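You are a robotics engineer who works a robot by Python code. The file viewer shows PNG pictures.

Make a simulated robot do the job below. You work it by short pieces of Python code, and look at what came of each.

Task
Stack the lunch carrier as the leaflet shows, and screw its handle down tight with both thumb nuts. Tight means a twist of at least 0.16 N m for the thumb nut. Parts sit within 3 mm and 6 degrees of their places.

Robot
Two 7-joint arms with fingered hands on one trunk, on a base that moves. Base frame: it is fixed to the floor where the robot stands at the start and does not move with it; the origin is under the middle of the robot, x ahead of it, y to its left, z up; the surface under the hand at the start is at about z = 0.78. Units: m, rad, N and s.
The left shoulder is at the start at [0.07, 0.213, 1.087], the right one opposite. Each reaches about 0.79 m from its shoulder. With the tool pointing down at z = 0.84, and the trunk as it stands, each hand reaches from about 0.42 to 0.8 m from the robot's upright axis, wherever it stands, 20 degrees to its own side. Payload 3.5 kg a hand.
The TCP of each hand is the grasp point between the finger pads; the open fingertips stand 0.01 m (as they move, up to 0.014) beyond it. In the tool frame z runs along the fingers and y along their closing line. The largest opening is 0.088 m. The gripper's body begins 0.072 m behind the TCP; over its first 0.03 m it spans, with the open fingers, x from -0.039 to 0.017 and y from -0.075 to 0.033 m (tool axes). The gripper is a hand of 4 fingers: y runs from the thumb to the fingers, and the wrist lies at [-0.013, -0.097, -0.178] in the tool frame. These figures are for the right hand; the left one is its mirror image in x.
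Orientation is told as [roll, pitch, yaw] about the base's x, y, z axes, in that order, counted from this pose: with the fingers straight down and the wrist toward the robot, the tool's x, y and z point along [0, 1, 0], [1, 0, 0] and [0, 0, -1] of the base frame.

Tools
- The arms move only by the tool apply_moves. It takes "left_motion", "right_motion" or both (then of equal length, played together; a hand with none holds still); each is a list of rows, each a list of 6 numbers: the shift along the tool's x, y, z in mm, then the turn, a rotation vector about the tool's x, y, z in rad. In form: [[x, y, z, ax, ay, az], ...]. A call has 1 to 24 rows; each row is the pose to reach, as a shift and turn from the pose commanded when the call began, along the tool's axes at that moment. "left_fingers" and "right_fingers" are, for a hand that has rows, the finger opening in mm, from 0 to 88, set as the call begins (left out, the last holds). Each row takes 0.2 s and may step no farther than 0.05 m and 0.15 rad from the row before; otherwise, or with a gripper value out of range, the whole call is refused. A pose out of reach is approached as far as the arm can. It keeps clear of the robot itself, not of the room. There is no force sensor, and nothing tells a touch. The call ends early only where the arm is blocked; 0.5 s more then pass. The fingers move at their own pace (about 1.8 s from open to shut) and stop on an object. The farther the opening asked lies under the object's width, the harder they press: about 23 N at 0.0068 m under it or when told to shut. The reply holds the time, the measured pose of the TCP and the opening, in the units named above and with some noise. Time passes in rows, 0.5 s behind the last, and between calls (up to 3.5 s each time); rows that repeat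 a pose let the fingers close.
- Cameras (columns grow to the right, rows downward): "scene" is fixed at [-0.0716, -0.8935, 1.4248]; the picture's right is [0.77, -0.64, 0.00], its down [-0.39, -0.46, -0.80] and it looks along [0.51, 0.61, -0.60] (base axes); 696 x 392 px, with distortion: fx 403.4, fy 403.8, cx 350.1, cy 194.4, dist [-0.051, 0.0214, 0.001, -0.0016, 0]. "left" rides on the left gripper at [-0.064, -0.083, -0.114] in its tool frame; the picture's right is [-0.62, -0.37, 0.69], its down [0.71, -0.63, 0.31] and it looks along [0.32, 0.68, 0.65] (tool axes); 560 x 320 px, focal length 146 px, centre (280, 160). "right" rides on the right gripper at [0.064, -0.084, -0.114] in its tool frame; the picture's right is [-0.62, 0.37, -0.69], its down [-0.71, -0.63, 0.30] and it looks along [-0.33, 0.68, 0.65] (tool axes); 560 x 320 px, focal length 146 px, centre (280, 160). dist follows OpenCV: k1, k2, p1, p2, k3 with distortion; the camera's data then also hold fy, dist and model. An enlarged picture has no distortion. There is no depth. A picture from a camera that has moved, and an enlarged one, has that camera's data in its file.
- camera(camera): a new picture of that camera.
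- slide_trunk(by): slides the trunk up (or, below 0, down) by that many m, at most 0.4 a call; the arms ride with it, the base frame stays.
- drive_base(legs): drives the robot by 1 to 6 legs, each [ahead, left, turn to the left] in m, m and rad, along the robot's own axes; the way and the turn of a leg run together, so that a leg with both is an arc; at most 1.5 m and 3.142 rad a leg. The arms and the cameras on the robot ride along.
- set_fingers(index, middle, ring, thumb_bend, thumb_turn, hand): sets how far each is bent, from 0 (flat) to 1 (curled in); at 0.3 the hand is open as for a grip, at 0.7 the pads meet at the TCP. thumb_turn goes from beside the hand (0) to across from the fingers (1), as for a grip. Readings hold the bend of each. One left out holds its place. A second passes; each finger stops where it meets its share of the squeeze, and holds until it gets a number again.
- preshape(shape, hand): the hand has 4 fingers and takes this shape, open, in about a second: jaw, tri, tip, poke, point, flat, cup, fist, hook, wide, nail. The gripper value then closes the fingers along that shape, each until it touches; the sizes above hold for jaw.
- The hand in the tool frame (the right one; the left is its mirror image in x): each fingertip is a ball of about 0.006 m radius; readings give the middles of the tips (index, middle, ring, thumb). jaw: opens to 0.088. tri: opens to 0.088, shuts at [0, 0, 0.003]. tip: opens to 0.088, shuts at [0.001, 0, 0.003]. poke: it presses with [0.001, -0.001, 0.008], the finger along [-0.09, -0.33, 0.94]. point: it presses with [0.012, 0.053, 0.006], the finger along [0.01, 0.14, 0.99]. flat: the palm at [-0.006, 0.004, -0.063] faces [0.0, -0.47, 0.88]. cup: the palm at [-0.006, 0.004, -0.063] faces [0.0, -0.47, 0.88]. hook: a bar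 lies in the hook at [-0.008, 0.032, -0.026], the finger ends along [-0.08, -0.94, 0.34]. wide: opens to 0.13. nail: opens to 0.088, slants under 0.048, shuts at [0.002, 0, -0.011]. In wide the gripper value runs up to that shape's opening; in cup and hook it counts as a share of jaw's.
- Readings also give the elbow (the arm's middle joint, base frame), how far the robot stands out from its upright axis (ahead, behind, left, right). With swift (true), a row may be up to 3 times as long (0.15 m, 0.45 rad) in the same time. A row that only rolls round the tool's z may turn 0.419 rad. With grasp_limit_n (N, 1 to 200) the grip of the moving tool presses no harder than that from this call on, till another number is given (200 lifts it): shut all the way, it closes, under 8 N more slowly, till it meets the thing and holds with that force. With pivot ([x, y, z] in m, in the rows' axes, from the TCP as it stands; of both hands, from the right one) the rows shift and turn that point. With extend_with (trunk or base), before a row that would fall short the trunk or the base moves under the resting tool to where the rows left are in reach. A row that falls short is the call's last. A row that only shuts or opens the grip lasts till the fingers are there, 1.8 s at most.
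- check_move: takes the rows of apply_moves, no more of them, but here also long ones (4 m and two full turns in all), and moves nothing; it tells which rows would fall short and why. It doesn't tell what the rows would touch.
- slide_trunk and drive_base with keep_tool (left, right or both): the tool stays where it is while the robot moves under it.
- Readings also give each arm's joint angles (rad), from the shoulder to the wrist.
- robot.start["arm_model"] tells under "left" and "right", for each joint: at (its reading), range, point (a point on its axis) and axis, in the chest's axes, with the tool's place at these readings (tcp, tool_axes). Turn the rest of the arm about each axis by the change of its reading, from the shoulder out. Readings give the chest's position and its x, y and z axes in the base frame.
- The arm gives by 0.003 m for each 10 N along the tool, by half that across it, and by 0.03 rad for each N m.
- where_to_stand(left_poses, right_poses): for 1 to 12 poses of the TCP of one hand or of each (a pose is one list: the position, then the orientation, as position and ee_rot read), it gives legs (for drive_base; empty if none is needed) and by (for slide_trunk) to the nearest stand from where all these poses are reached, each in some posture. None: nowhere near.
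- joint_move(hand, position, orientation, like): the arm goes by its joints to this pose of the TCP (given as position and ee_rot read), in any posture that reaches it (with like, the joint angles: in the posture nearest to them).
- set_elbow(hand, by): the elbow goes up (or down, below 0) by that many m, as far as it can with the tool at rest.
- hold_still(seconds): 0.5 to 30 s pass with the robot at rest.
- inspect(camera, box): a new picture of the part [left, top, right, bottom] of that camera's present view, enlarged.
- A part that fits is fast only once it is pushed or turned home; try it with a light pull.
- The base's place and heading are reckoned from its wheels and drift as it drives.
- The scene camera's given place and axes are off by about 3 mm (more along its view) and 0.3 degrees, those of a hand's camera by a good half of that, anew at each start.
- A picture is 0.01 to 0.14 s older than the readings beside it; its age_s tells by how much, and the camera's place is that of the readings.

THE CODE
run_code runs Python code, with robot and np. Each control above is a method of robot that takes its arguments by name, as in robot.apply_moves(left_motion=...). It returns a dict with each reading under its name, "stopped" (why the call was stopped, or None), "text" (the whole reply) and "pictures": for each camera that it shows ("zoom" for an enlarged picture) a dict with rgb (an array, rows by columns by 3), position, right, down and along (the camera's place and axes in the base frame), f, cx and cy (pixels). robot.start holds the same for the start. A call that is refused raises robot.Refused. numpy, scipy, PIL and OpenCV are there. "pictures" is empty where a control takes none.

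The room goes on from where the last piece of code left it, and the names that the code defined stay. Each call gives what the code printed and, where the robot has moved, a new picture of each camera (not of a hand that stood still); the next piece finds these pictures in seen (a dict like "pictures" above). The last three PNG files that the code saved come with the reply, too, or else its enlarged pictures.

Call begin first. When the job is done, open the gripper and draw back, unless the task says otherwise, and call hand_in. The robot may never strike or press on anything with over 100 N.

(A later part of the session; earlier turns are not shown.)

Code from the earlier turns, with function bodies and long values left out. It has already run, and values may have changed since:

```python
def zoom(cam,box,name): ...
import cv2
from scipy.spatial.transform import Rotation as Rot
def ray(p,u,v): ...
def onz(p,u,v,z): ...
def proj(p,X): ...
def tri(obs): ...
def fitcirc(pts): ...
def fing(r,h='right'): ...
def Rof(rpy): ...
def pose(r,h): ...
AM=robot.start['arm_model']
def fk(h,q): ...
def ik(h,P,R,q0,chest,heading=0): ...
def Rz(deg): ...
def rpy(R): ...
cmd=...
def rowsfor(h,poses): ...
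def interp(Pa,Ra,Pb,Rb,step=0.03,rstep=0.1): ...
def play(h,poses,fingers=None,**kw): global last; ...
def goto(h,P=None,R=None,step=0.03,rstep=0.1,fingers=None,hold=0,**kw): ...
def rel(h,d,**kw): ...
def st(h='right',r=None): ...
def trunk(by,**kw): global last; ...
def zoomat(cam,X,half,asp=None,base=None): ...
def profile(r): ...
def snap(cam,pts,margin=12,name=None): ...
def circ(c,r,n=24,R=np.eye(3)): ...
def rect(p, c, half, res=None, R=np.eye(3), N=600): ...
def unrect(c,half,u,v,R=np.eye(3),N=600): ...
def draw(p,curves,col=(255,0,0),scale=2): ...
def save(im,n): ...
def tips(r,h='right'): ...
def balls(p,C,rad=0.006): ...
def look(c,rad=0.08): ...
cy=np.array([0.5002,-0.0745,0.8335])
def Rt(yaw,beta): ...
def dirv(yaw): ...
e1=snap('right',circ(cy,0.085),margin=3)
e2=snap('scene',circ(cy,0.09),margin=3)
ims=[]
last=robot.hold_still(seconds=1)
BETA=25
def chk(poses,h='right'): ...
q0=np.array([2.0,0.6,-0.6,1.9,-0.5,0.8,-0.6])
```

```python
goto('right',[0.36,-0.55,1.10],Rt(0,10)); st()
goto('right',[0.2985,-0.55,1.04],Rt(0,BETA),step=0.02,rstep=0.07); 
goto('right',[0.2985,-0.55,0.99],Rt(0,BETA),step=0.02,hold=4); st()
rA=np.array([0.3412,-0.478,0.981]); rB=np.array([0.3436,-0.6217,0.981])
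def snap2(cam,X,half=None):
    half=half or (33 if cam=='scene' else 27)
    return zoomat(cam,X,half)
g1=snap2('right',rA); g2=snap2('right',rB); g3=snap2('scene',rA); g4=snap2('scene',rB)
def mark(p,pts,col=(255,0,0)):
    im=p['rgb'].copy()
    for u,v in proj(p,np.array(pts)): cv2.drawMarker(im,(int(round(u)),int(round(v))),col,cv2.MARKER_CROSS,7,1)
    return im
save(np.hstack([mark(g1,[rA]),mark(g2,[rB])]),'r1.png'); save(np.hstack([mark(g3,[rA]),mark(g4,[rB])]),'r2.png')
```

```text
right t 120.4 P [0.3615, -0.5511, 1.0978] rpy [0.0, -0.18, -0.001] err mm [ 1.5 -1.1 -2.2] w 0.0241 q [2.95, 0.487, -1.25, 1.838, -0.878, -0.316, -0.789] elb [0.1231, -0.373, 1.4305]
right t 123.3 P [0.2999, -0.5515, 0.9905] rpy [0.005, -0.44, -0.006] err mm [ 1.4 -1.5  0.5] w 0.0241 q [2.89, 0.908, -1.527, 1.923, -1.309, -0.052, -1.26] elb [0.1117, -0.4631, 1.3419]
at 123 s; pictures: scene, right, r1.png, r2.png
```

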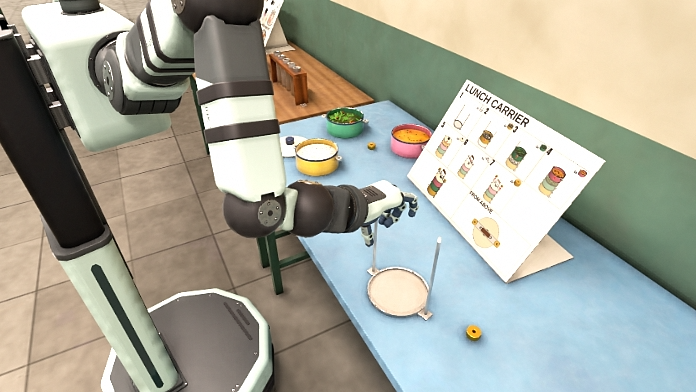

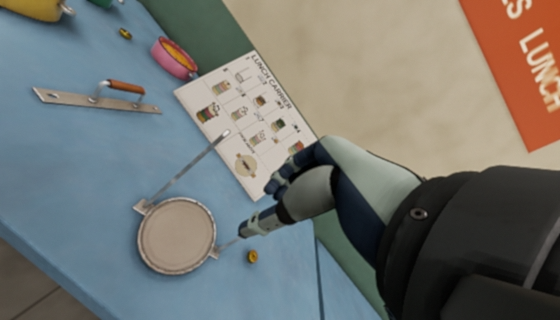

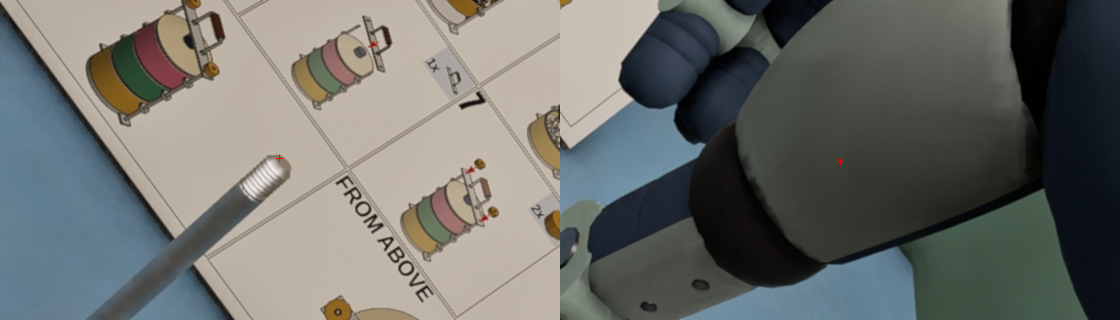

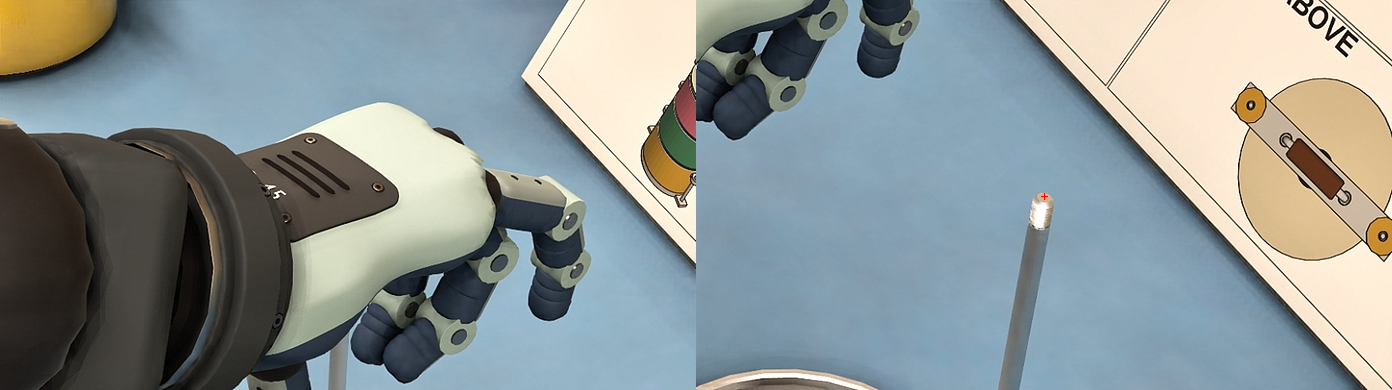

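```python
print(tri([(seen['scene'],407,177),(seen['right'],174,92)]))
print(tri([(seen['scene'],467,80),(seen['right'],251,50)]))
print(tri([(seen['scene'],507,281),(seen['right'],256,201)]))
goto('right',[0.2985,-0.55,1.05],Rt(0,BETA),step=0.02)
goto('right',[0.37,-0.51,1.05]); goto('right',[0.45,-0.42,1.04]); st()
goto('right',[0.53,-0.25,0.98]); st()
cy=np.array([0.498,-0.0677,0.8335]); yaw=22.8
goto('right',cy-0.0375*dirv(yaw)+[0,0,0.05],Rt(yaw,BETA),hold=4); st(); fing(last)
e1=snap('right',circ(cy,0.085),margin=3)
e2=snap('scene',circ(cy,0.09),margin=3)
save(np.hstack([rect(e1,cy,.09),rect(e2,cy,.09)]),'r1.png')
```

```text
(array([ 0.6366, -0.2903,  0.7957]), [array([-0.1, -0.3]), array([-0. ,  0.3])])
(array([ 0.812 , -0.3123,  1.0359]), [array([0.1, 0.1]), array([-0. , -0.1])])
(array([ 0.5273, -0.6795,  0.7908]), [array([ 0.1, -0.3]), array([-0.1,  0.2])])
right t 127.5 P [0.4521, -0.42, 1.0407] rpy [0.004, -0.442, -0.008] err mm [2.1 0.  0.7] w 0.0241 q [2.606, 0.41, -0.946, 2.204, -1.091, 0.387, -0.958] elb [0.2187, -0.3514, 1.4039]
right t 129.9 P [0.5309, -0.2522, 0.9791] rpy [0.002, -0.442, -0.005] err mm [ 0.9 -2.2 -0.9] w 0.0241 q [2.346, -0.044, -0.344, 2.218, -0.52, 0.909, -0.269] elb [0.302, -0.2097, 1.3769]
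right t 132.2 P [0.4667, -0.0837, 0.8841] rpy [-0.006, -0.444, 0.397] err mm [ 3.3 -1.5  0.6] w 0.0241 q [1.932, -0.155, -0.143, 2.183, -1.086, 1.171, -1.019] elb [0.3547, -0.1716, 1.2658]
fingers 0.0241 [0.78, 0.78, 0.45, 0.34, 0.98] [[0.0037, -0.0083, -0.0089], [-0.0082, -0.0054, -0.0098], [-0.0231, 0.0341, 0.0], [0.0001, -0.045, 0.0033]]
at 132 s; pictures: scene, right, r1.png
```

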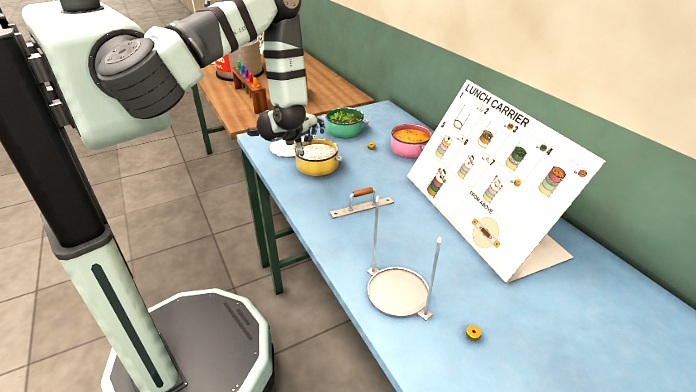

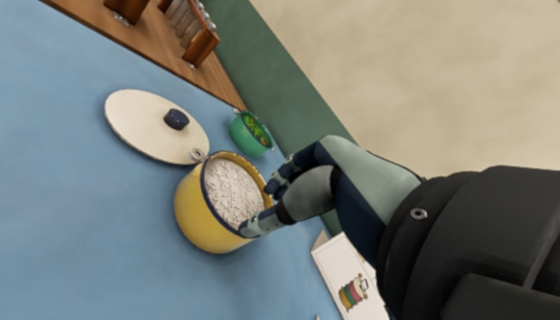

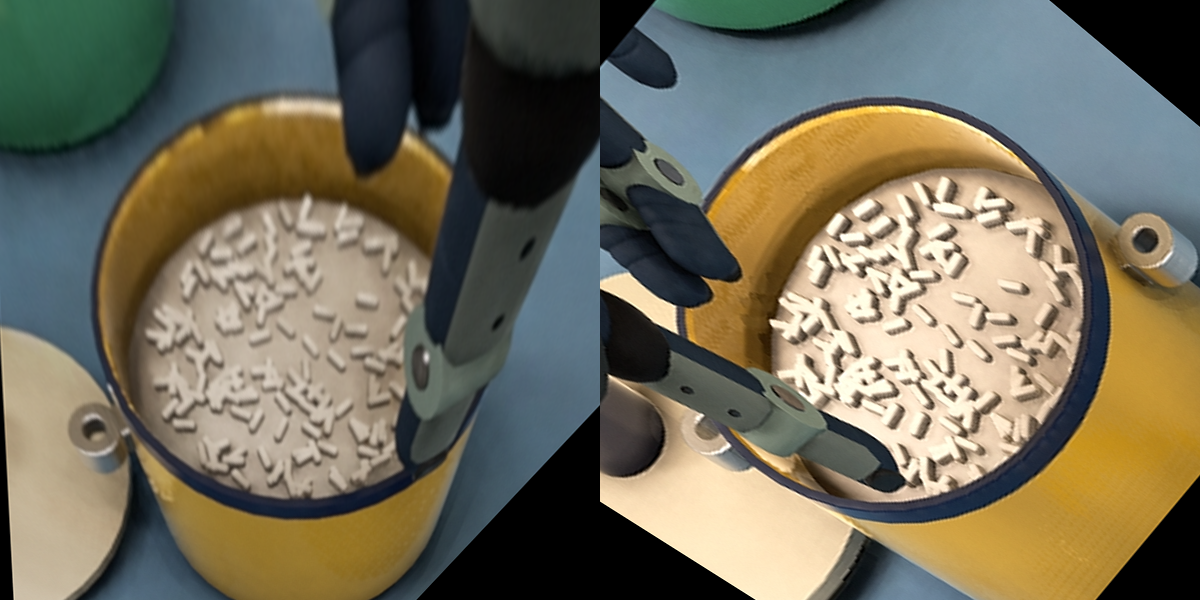

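```python
cmd['right'][0]=cmd['right'][0]+[0.0018,-0.0013,0.0002]
cmd['right'][1]=Rot.from_rotvec([0.002,-0.005,-0.005]).as_matrix()@cmd['right'][1]
RG=Rt(yaw,BETA)
goto('right',cy-0.0375*dirv(yaw)+[0,0,0.012],RG,step=0.012,hold=2); st()
goto('right',cy-0.0375*dirv(yaw)+[0,0,-0.0113],RG,step=0.006,hold=1)
goto('right',cy-0.0428*dirv(yaw)+[0,0,-0.0113],RG,step=0.002,hold=2); st()
last=robot.set_fingers(thumb_bend=.50,hand='right'); fing(last)
e1,e2=look(cy)
```

```text
right t 133.5 P [0.465, -0.0835, 0.8445] rpy [-0.008, -0.436, 0.401] err mm [ 1.6 -1.3 -1. ] w 0.0241 q [1.805, -0.159, -0.145, 2.079, -1.066, 1.203, -1.011] elb [0.3604, -0.1697, 1.2272]
right t 136.5 P [0.4616, -0.0849, 0.8248] rpy [-0.004, -0.435, 0.397] err mm [ 3.1 -0.6  2.6] w 0.0226 q [1.719, -0.171, -0.175, 2.021, -1.133, 1.225, -1.051] elb [0.3635, -0.1683, 1.2004]
fingers 0.0108 [0.77, 0.78, 0.45, 0.55, 1.0] [[0.0035, -0.0061, -0.0075], [-0.0082, -0.0054, -0.0098], [-0.0231, 0.0341, 0.0], [-0.0002, -0.0296, 0.0022]]
at 138 s; pictures: scene, right, r1.png, r2.png
```

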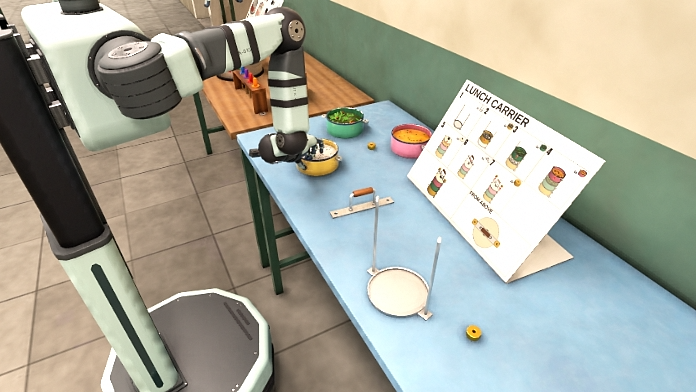

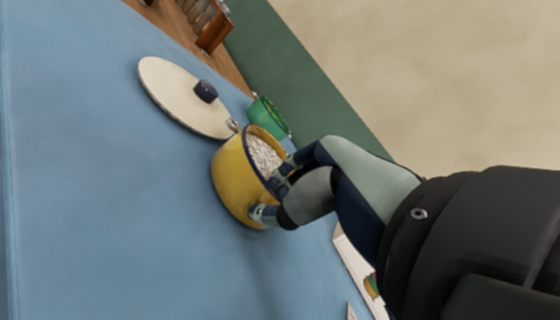

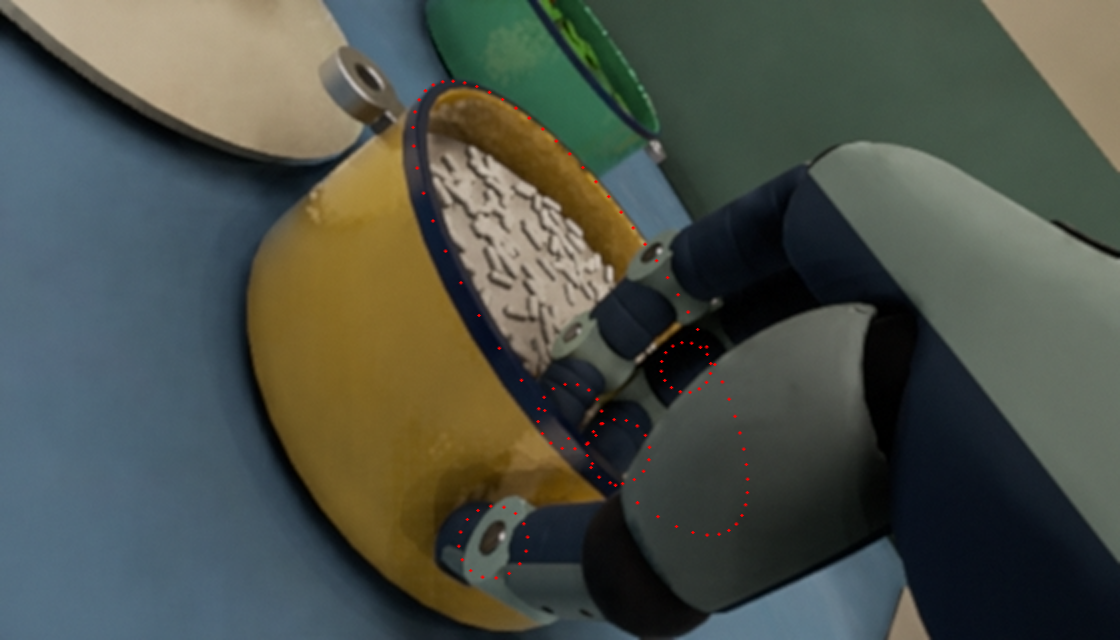

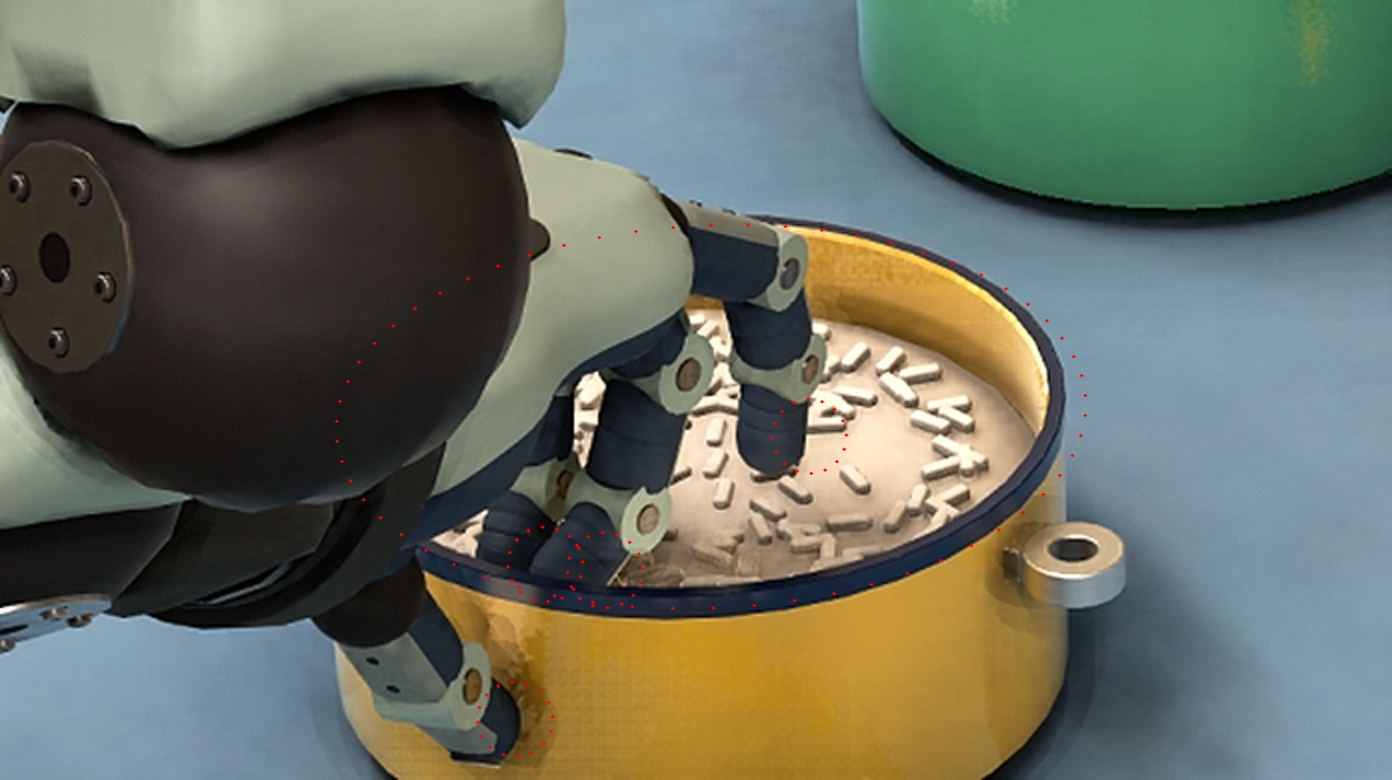

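```python
f0=snap('scene',circ(cy+[0,0,-.02],.1),margin=8)
last=robot.set_fingers(thumb_bend=.56,hand='right'); fing(last); st()
rel('right',[0,0,0.012],step=0.003,hold=4); st(); fing(last)
e1,e2=look(cy+[0,0,0.012])
f1=snap('scene',circ(cy+[0,0,-.02],.1),margin=8)
save(np.vstack([f0['rgb'],f1['rgb']]),'r3.png')
```

```text
fingers 0.0062 [0.79, 0.79, 0.45, 0.55, 1.0] [[0.0044, -0.0102, -0.0089], [-0.0083, -0.0077, -0.0117], [-0.0231, 0.0341, 0.0], [0.0014, -0.0278, 0.0016]]
right t 139.1 P [0.461, -0.0851, 0.8241] rpy [-0.004, -0.433, 0.397] err mm [ 2.5 -0.8  1.9] w 0.0062 q [1.724, -0.168, -0.173, 2.025, -1.129, 1.222, -1.049] elb [0.361, -0.1681, 1.203]
right t 141.2 P [0.46, -0.0844, 0.8336] rpy [-0.008, -0.433, 0.402] err mm [ 1.5 -0.1 -0.6] w 0.003 q [1.752, -0.183, -0.185, 2.059, -1.159, 1.225, -1.063] elb [0.3576, -0.1648, 1.2117]
fingers 0.003 [0.79, 0.78, 0.45, 0.5, 0.98] [[0.0037, -0.0113, -0.0104], [-0.008, -0.007, -0.0089], [-0.0231, 0.0341, 0.0], [0.0041, -0.0255, 0.0005]]
at 141 s; pictures: scene, right, r1.png, r2.png, r3.png
```

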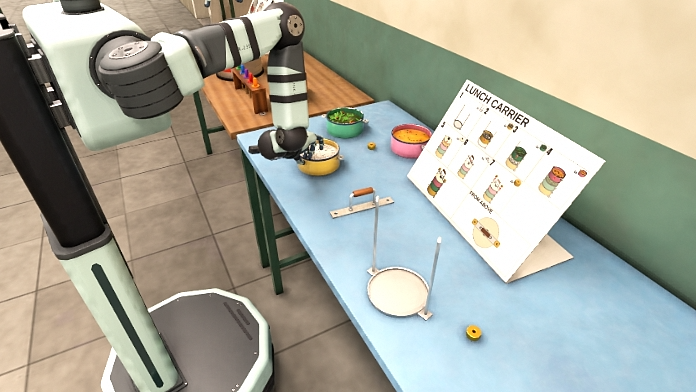

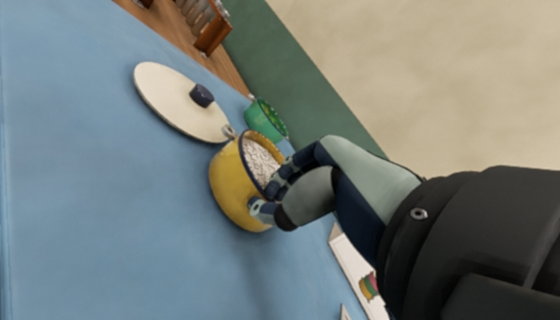

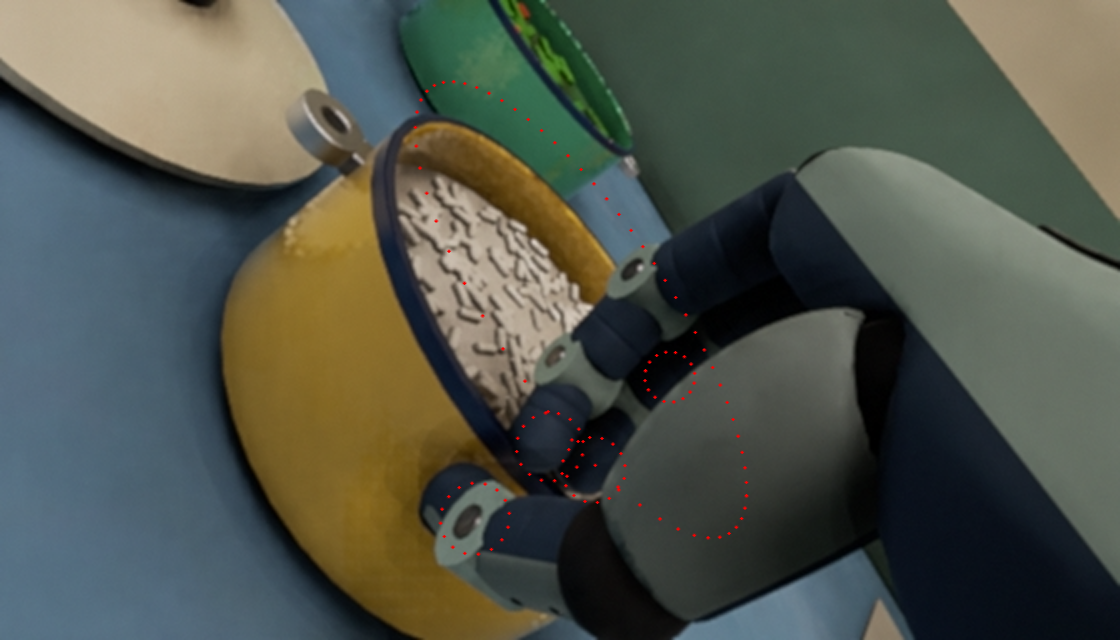

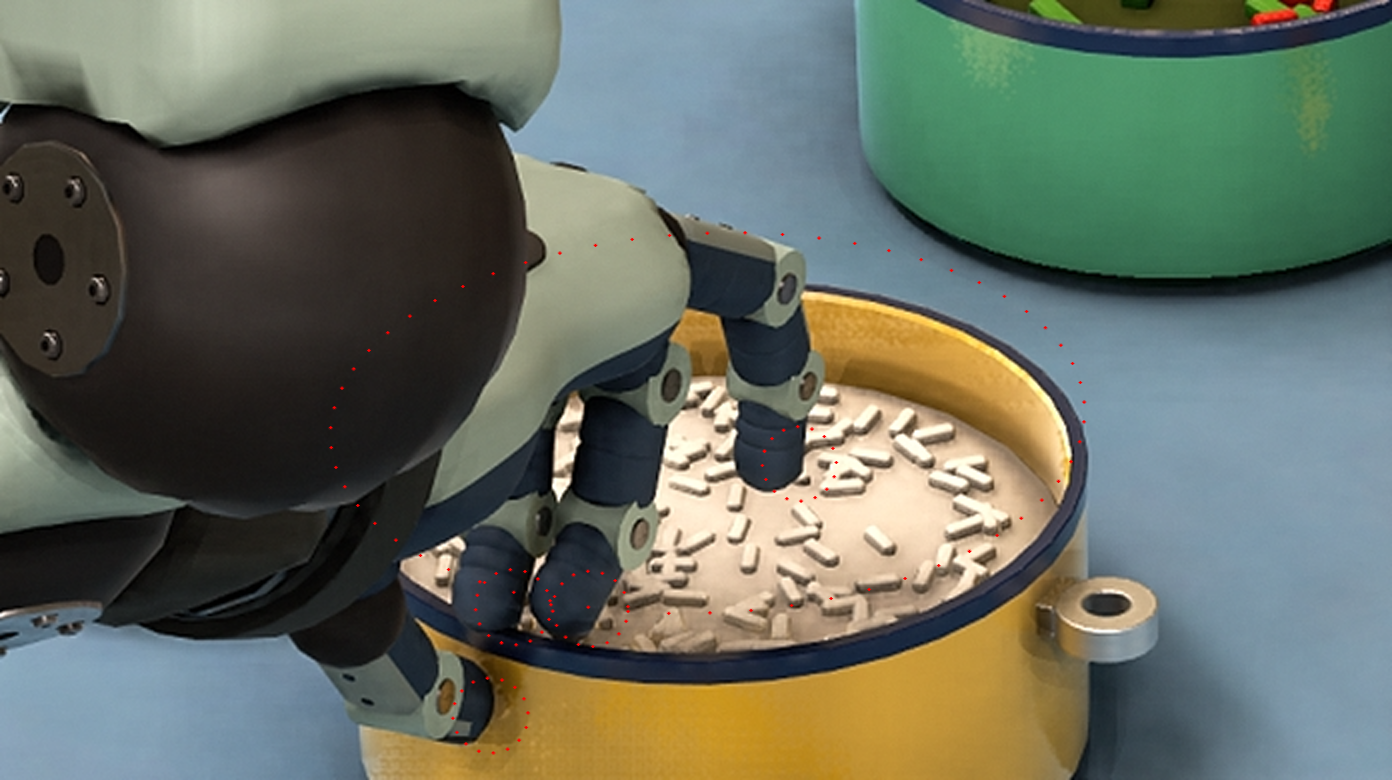

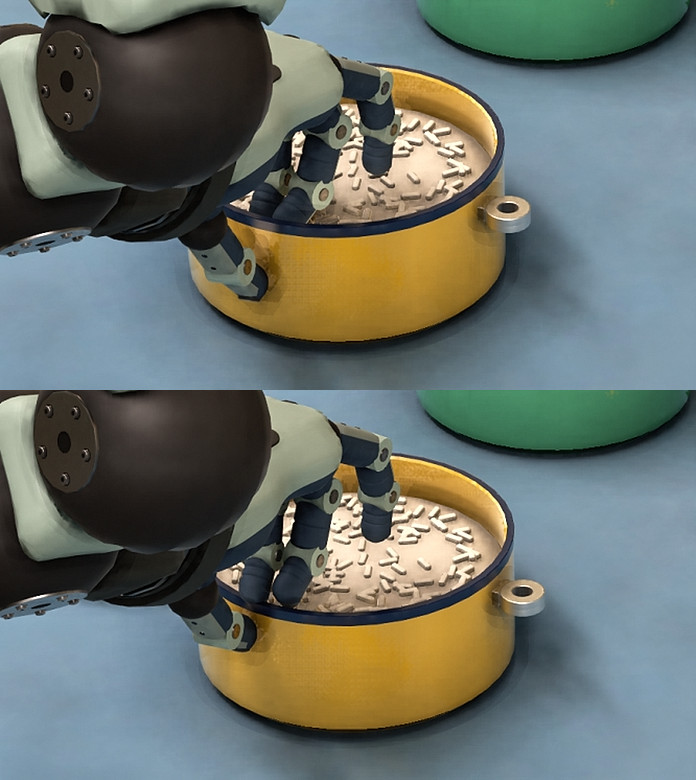

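```python
last=robot.set_fingers(thumb_bend=.35,hand='right')
goto('right',cmd['right'][0]+0.004*dirv(yaw)+[0,0,0.02],step=0.005)
goto('right',[0.52,-0.12,0.93],Rt(10,10),step=0.02)
goto('right',[0.52,-0.20,0.97],Rz(0),step=0.02,hold=2); st()
e1=snap('right',circ(cy,0.085),margin=3)
e2=snap('scene',circ(cy,0.09),margin=3)
save(np.hstack([rect(e1,cy,.09),rect(e2,cy,.09)]),'r1.png')
BT=-57
def twopose(C,gam,rad=0.068,depth=0.028,bt=None):
    # C: middle of the bowl's rim; the middle fingertip lies at radius rad, depth under the rim
    bt=BT if bt is None else bt
    out={}
    for h,az,tip in (('left',gam,[0.009,0.0787,-0.0055]),('right',gam+180,[-0.009,0.0787,-0.0055])):
        R=Rt(az,bt); out[h]=(np.array(C)+rad*dirv(az)-[0,0,depth]-R@np.array(tip),R)
    return out
rng=np.random.default_rng(0)
def ikbest(h,P,R,chest,H,n=6):
    lo,hi=np.array(AM[h]['range']).T; best=None
    for i in range(n):
        q0=np.array([2.0,0.5,0,1.5,0,0,0])+(rng.normal(size=7)*.6 if i else 0)
        q,e=ik(h,P,R,q0,chest,H); m=np.min(np.minimum(q-lo,hi-q))
        sc=(e>0.001)*10+e*10-m
        if best is None or sc<best[0]: best=(sc,q,e,m)
    return best[1:]
for bx,by,H,cz in ((0,-0.05,-45,1.187),(0.03,-0.12,-50,1.187),(0.0,-0.2,-45,1.25)):
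    print('base',bx,by,H,cz)
    for n,C,g in (('yel',[.5,-.066,.8335],58),('yel hi',[.5,-.066,1.03],58),('fr hi',[.342,-.55,1.05],36),('fr lo',[.342,-.55,.835],36)):
        tp=twopose(C,g)
        for h in tp:
            q,e,m=ikbest(h,*tp[h],np.array([bx,by,cz]),np.radians(H)); print('  ',n,h,q.round(2),round(e,4),round(m,2))
```

```text
right t 146.7 P [0.5223, -0.2004, 0.9695] rpy [-0.002, 0.002, 0.001] err mm [ 2.3 -0.4 -0.5] w 0.0241 q [2.466, 0.22, 0.194, 2.047, 0.248, 0.22, -0.112] elb [0.2737, -0.2725, 1.395]
base 0 -0.05 -45 1.187
   yel left [ 2.37  0.72 -0.45  1.91 -0.18 -0.42  1.05] 0.0 0.6
   yel right [ 1.28 -0.37  1.56  1.04  1.03  0.13  1.09] 0.0439 0.03
   yel hi left [ 2.88  0.36 -0.72  2.   -0.33 -0.87  1.25] 0.0 0.09
   yel hi right [ 2.05 -0.37  1.37  1.21  0.8  -0.53  1.67] 0.0375 0.03
   fr hi left [ 1.93 -0.29  0.49  0.44  0.16 -1.4   1.68] 0.0 0.12
   fr hi right [ 2.21  0.32  0.67  1.16  0.73 -0.99  1.24] 0.0 0.73
   fr lo left [ 1.42 -0.33  0.3   0.2  -0.   -1.16  1.69] 0.0045 0.07
   fr lo right [ 1.68  0.38  0.9   1.05  0.73 -0.59  1.05] 0.0 0.74
base 0.03 -0.12 -50 1.187
   yel left [ 2.04  0.55 -1.04  1.99 -1.   -0.27  1.04] 0.0 0.46
   yel right [ 1.05 -0.37  1.64  1.25  1.    0.39  1.03] 0.0744 0.03
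   yel hi left [ 2.79  0.26 -1.28  2.12 -0.71 -0.86  1.08] 0.0 0.17
   yel hi right [ 2.03 -0.37  1.49  1.45  0.73 -0.36  1.8 ] 0.0711 0.03
   fr hi left [ 2.15  0.16  1.02  1.25  0.92 -0.84  1.23] 0.0 0.55
   fr hi right [ 2.25  0.37  0.9   1.48  0.82 -0.78  1.36] 0.0 0.65
   fr lo left [ 1.69  0.16  0.99  1.2   0.74 -0.47  1.15] 0.0 0.56
   fr lo right [ 1.75  0.38  0.91  1.42  0.67 -0.39  1.23] 0.0 0.78
base 0.0 -0.2 -45 1.25
   yel left [ 2.08  0.9  -0.75  1.66 -0.61 -0.45  0.89] 0.0 0.85
   yel right [ 0.61 -0.37  1.75  1.15  0.67  0.72  0.49] 0.1068 0.03
   yel hi left [ 2.86  0.58 -1.11  1.92 -0.31 -0.85  0.81] 0.0 0.1
   yel hi right [ 1.6  -0.37  1.55  1.43  0.82  0.    1.57] 0.1133 0.03
   fr hi left [ 2.12  0.32  0.94  1.56  0.75 -0.67  1.25] 0.0 0.71
   fr hi right [ 2.27  0.35  0.77  1.78  0.52 -0.53  1.71] 0.0 0.69
   fr lo left [ 1.7   0.16  0.66  1.36  0.36 -0.43  1.24] 0.0 0.56
   fr lo right [ 1.64  0.34  0.87  1.54  0.55 -0.15  1.41] 0.0 0.74
at 147 s; pictures: scene, right, r1.png
```

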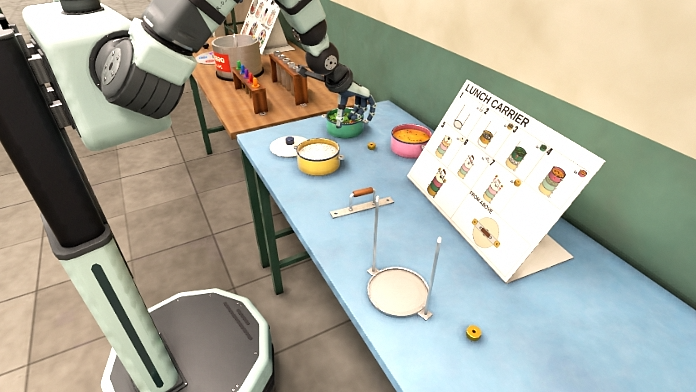

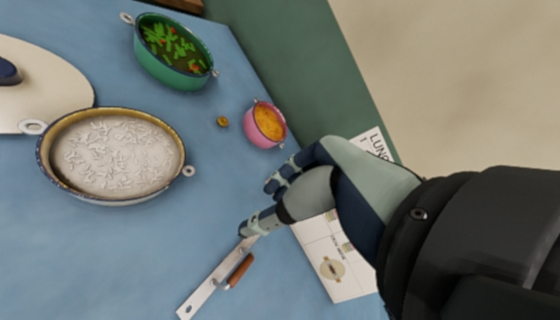

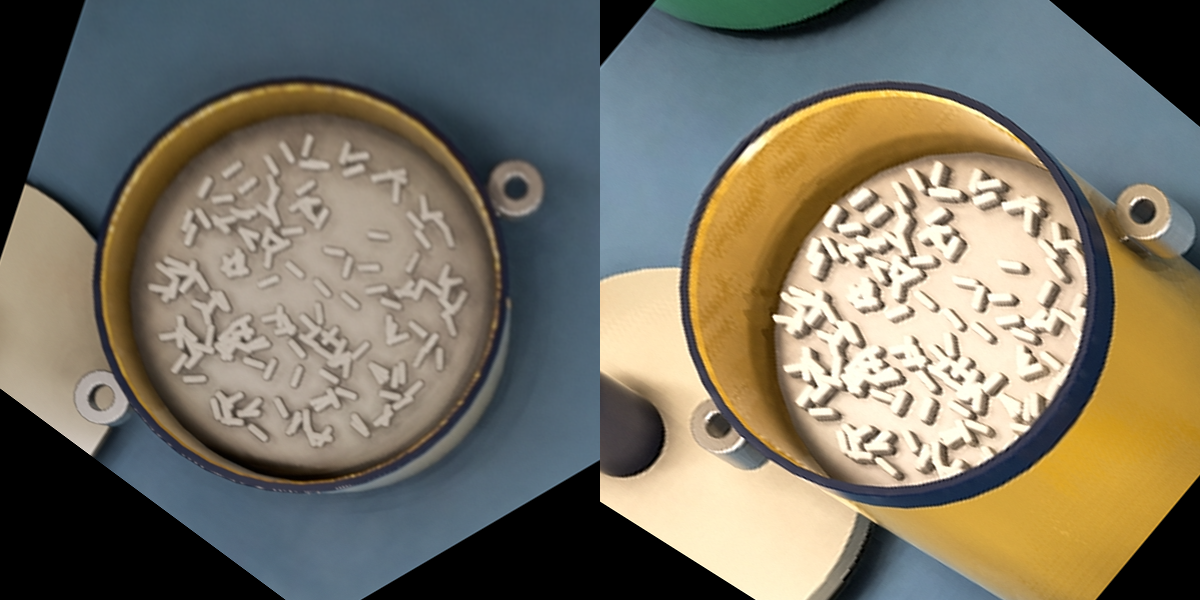

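```python
for tb in (0.0,0.4,0.7):
    last=robot.set_fingers(index=.1,middle=.1,ring=.1,thumb_bend=tb,thumb_turn=0.0,hand='right'); last=robot.hold_still(seconds=1); fing(last)
for a,l in ((0.5,0),(0.5,0.1),(0.58,0),(0.58,0.1)):
  for g in (45,60,75,90):
    s=''
    for z in (.8335,1.04):
        tp=twopose([a,l,z],g)
        for h in tp:
            q,e,m=ikbest(h,*tp[h],np.array([0,0,1.187]),0,n=3); s+=f' {h[0]}:{e:.3f}/{m:.2f}'
    print(a,l,g,s)
```

```text
fingers 0.1243 [0.16, 0.11, 0.09, 0.03, 0.43] [[0.0061, 0.0641, -0.0047], [-0.0087, 0.0758, -0.0043], [-0.0253, 0.0729, -0.0106], [0.0669, -0.0589, -0.0325]]
fingers 0.1139 [0.09, 0.1, 0.09, 0.35, 0.17] [[0.0084, 0.0723, -0.0112], [-0.0085, 0.0771, -0.0054], [-0.0253, 0.0729, -0.0106], [0.0867, -0.0176, -0.0586]]
fingers 0.0903 [0.09, 0.1, 0.09, 0.34, 0.1] [[0.0084, 0.0723, -0.0112], [-0.0085, 0.0771, -0.0054], [-0.0253, 0.0729, -0.0106], [0.0792, 0.0087, -0.0532]]
0.5 0 45  l:0.000/0.33 r:0.000/0.69 l:0.000/0.37 r:0.000/0.57
0.5 0 60  l:0.000/0.46 r:0.000/0.66 l:0.000/0.50 r:0.000/0.66
0.5 0 75  l:0.000/0.56 r:0.000/0.67 l:0.000/0.61 r:0.000/0.58
0.5 0 90  l:0.000/0.74 r:0.000/0.75 l:0.000/0.64 r:0.000/0.71
0.5 0.1 45  l:0.000/0.52 r:0.000/0.46 l:0.000/0.53 r:0.000/0.47
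0.5 0.1 60  l:0.000/0.72 r:0.000/0.43 l:0.000/0.65 r:0.000/0.49
0.5 0.1 75  l:0.000/0.83 r:0.000/0.44 l:0.000/0.60 r:0.000/0.50
0.5 0.1 90  l:0.000/0.88 r:0.000/0.50 l:0.000/0.57 r:0.000/0.47
0.58 0 45  l:0.021/0.16 r:0.000/0.64 l:0.013/0.16 r:0.000/0.62
0.58 0 60  l:0.002/0.16 r:0.000/0.61 l:0.000/0.32 r:0.000/0.64
0.58 0 75  l:0.000/0.37 r:0.000/0.58 l:0.000/0.40 r:0.000/0.60
0.58 0 90  l:0.000/0.50 r:0.000/0.50 l:0.000/0.51 r:0.000/0.52
0.58 0.1 45  l:0.013/0.16 r:0.000/0.36 l:0.004/0.16 r:0.000/0.37
0.58 0.1 60  l:0.000/0.45 r:0.000/0.39 l:0.000/0.46 r:0.000/0.38
0.58 0.1 75  l:0.000/0.57 r:0.000/0.34 l:0.000/0.57 r:0.000/0.35
0.58 0.1 90  l:0.000/0.70 r:0.000/0.22 l:0.000/0.69 r:0.000/0.26
at 154 s; pictures: scene, right
```

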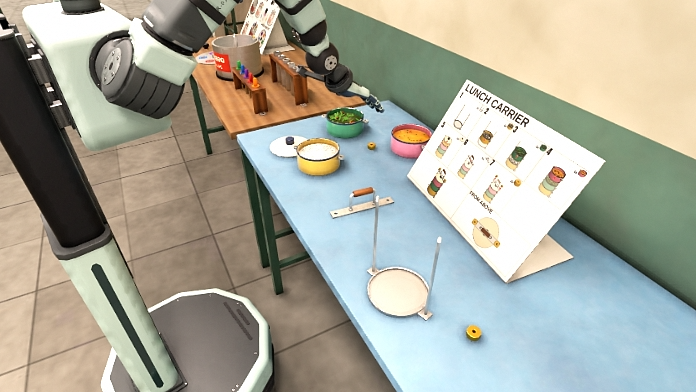

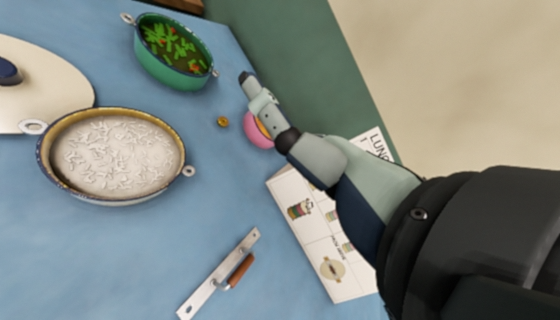

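```python
ims=[]
last=robot.set_fingers(thumb_bend=1.0,thumb_turn=1.0,hand='right'); last=robot.hold_still(seconds=3); fing(last)
ims.append(robot.camera(camera='right')['pictures']['right']['rgb']); s1=zoomat('scene',cmd['right'][0]+[0,0,.04],40)
last=robot.preshape(shape='flat',hand='right'); last=robot.hold_still(seconds=3); fing(last)
ims.append(robot.camera(camera='right')['pictures']['right']['rgb']); s2=zoomat('scene',cmd['right'][0]+[0,0,.04],40)
last=robot.preshape(shape='cup',hand='right'); last=robot.hold_still(seconds=2); fing(last)
ims.append(robot.camera(camera='right')['pictures']['right']['rgb']); s3=zoomat('scene',cmd['right'][0]+[0,0,.04],40)
save(np.vstack(ims),'r1.png'); save(np.vstack([s1['rgb'],s2['rgb'],s3['rgb']]),'r2.png')
```

```text
fingers 0.0367 [0.09, 0.1, 0.09, 1.0, 0.22] [[0.0084, 0.0723, -0.0112], [-0.0085, 0.0771, -0.0054], [-0.0253, 0.0729, -0.0106], [0.0293, 0.032, -0.0361]]
flat 0.0 [0.02, 0.0, 0.0, 0.32, 0.0] [[0.0105, 0.078, -0.0166], [-0.0089, 0.0886, -0.0151], [-0.0264, 0.0821, -0.02], [0.0336, 0.0485, -0.04]]
cup 0.0599 [0.0, 0.0, 0.0, 0.75, 0.25] [[0.0155, 0.0825, -0.0236], [-0.0081, 0.0901, -0.0167], [-0.0323, 0.0854, -0.0236], [0.0453, 0.0347, -0.0286]]
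at 165 s; pictures: scene, right, r1.png, r2.png
```

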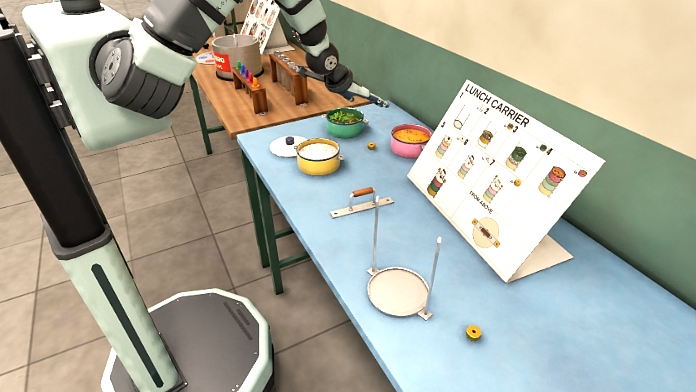

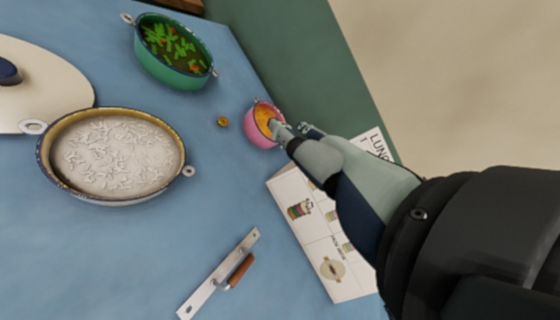

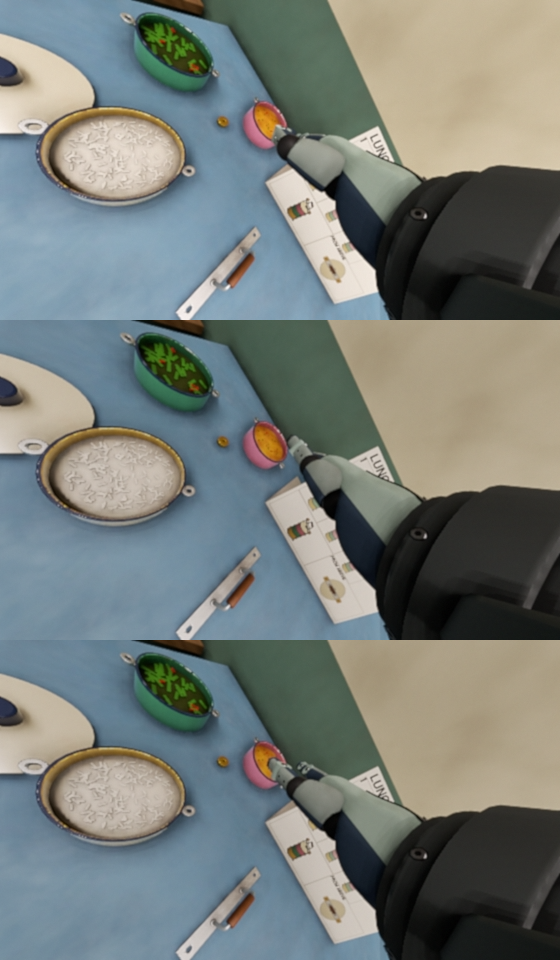

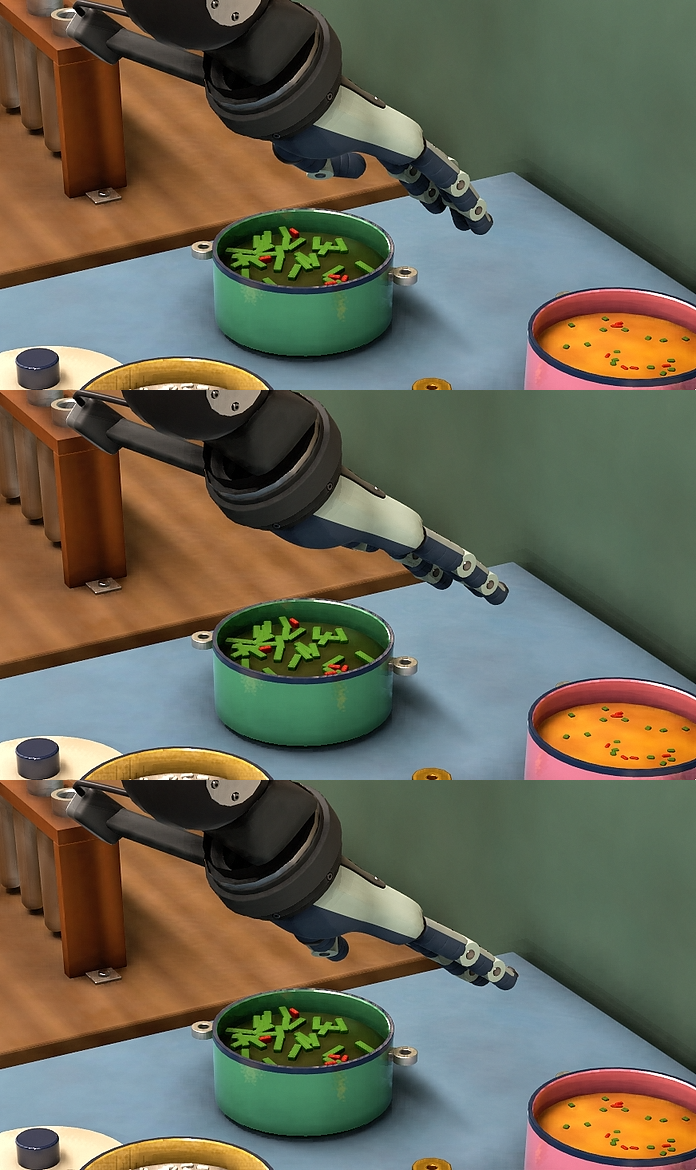

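```python
for h in ('right','left'):
    robot.preshape(shape='flat',hand=h)
    last=robot.set_fingers(index=.14,middle=.10,ring=.14,hand=h)
last=robot.hold_still(seconds=1); fing(last); fing(last,'left'); st('left'); st()
cy=np.array([0.5025,-0.0685,0.8335]); OFF=20; gam=26.7+OFF
for z,rad in ((0.12,0.11),(0,0.068),(0.2,0.068)):
    tp=twopose(cy+[0,0,z],gam,rad)
    for h in tp:
        q,e,m=ikbest(h,*tp[h],np.array([0,0,1.187]),0,n=3); print(z,h,tp[h][0],rpy(tp[h][1]),q.round(2),round(e,4),round(m,2))
tp=twopose(cy+[0,0,.14],gam,0.11)
for h in tp: print(h,chk([tp[h]],h))
t2=twopose(cy,gam,0.068)
print(robot.check_move(left_motion=rowsfor('left',[tp['left'],t2['left']]),right_motion=rowsfor('right',[tp['right'],t2['right']]))['text'])
```

```text
fingers 0.0313 [0.14, 0.1, 0.14, 0.34, 0.06] [[0.0081, 0.0685, -0.0078], [-0.0088, 0.0774, -0.0071], [-0.0246, 0.0685, -0.0089], [0.0335, 0.0474, -0.0386]]
fingers 0.0308 [0.14, 0.09, 0.14, 0.33, 0.06] [[-0.0069, 0.0678, -0.0081], [0.0087, 0.0778, -0.0059], [0.0249, 0.0676, -0.0075], [-0.0341, 0.0464, -0.0392]]
left t 170.1 P [0.4479, 0.2812, 1.1806] rpy [-0.001, 0.002, 0.0] err mm [-2.1  1.2  0.6] w 0.0308 q [2.904, 0.927, 0.801, 2.065, 1.22, -0.257, -0.543] elb [0.136, 0.438, 1.372]
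right t 170.1 P [0.5222, -0.2005, 0.9707] rpy [-0.002, 0.0, 0.003] err mm [ 2.2 -0.5  0.7] w 0.0313 q [2.464, 0.218, 0.195, 2.049, 0.25, 0.223, -0.11] elb [0.2729, -0.271, 1.3941]
0.12 left [ 0.5519 -0.0292  0.9885] [0.     0.9948 0.8151] [ 1.91 -0.16  0.44  0.78  0.15 -1.3   1.  ] 0.0 0.24
0.12 right [ 0.4662 -0.1202  0.9885] [ 0.      0.9948 -2.3265] [ 2.15  0.72  0.98  2.14  0.89 -0.08  2.16] 0.0 0.37
0 left [ 0.5231 -0.0597  0.8685] [0.     0.9948 0.8151] [ 1.67 -0.23  0.49  0.76  0.31 -1.07  0.87] 0.0 0.17
0 right [ 0.495  -0.0896  0.8685] [ 0.      0.9948 -2.3265] [1.85 0.51 0.84 1.9  0.64 0.11 2.07] 0.0001 0.61
0.2 left [ 0.5231 -0.0597  1.0685] [0.     0.9948 0.8151] [ 2.11 -0.17  0.4   0.92 -0.29 -1.34  1.46] 0.0 0.23
0.2 right [ 0.495  -0.0896  1.0685] [ 0.      0.9948 -2.3265] [ 2.45  0.5   0.82  1.99  0.71 -0.38  2.27] 0.0 0.52
left every row is in reach
right every row is in reach
every row is in reach
left fingertips at the last pose, as now bent (base frame): [[0.557, -0.032, 0.817], [0.548, -0.019, 0.807], [0.534, -0.01, 0.816], [0.586, -0.04, 0.851]]
right fingertips at the last pose, as now bent (base frame): [[0.472, -0.127, 0.815], [0.458, -0.118, 0.807], [0.447, -0.106, 0.815], [0.481, -0.156, 0.85]]
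at 170 s; pictures: scene, right, left
```

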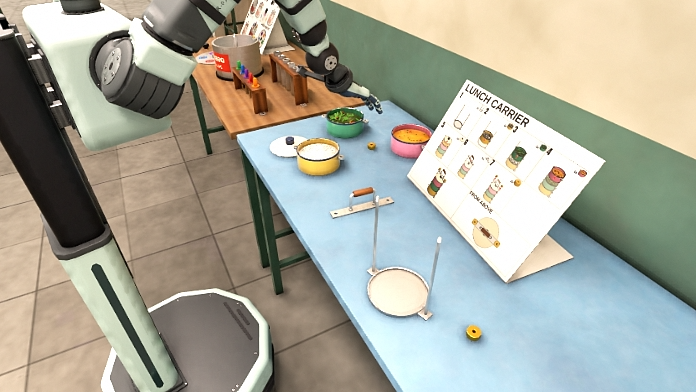

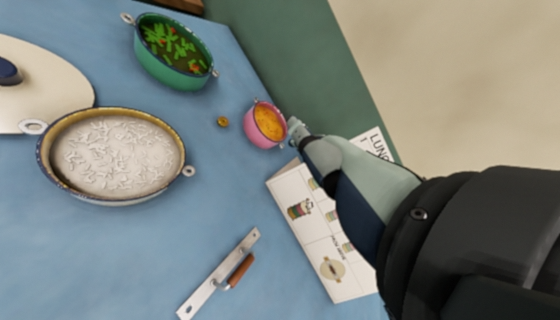

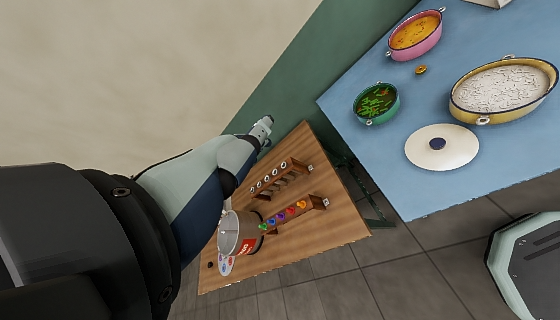

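```python
def resync(h,a=0.6,rot=True):
    P,R=pose(last,h); cmd[h][0]=cmd[h][0]+a*(P-cmd[h][0])
    if rot: cmd[h][1]=Rot.from_rotvec(a*Rot.from_matrix(R@cmd[h][1].T).as_rotvec()).as_matrix()@cmd[h][1]
resync('right',0.9); resync('left',0.9)
goto('right',*tp['right'],step=0.02,rstep=0.09,hold=1); st()
goto('left',tp['left'][0]+[0,0.1,0.05],tp['left'][1],step=0.03,rstep=0.09)
goto('left',*tp['left'],step=0.02,hold=3); st('left'); st()
```

```text
right t 176.6 P [0.4668, -0.1183, 1.0074] rpy [0.0, 0.992, -2.323] err mm [ 0.6  1.9 -1.1] w 0.0313 q [2.477, 0.52, 0.593, 2.185, 0.527, -0.185, 2.269] elb [0.25, -0.3446, 1.3787]
left t 183.2 P [0.5509, -0.0296, 1.0082] rpy [0.0, 0.995, 0.811] err mm [-1.  -0.4 -0.3] w 0.0308 q [1.847, -0.267, 0.562, 0.511, 0.951, -1.4, 0.316] elb [0.348, 0.1209, 1.2418]
right t 183.2 P [0.4671, -0.1217, 1.0081] rpy [0.0, 0.992, -2.323] err mm [ 0.9 -1.5 -0.4] w 0.0313 q [2.48, 0.522, 0.593, 2.19, 0.529, -0.182, 2.271] elb [0.2509, -0.3486, 1.3826]
at 183 s; pictures: scene, right, left
```

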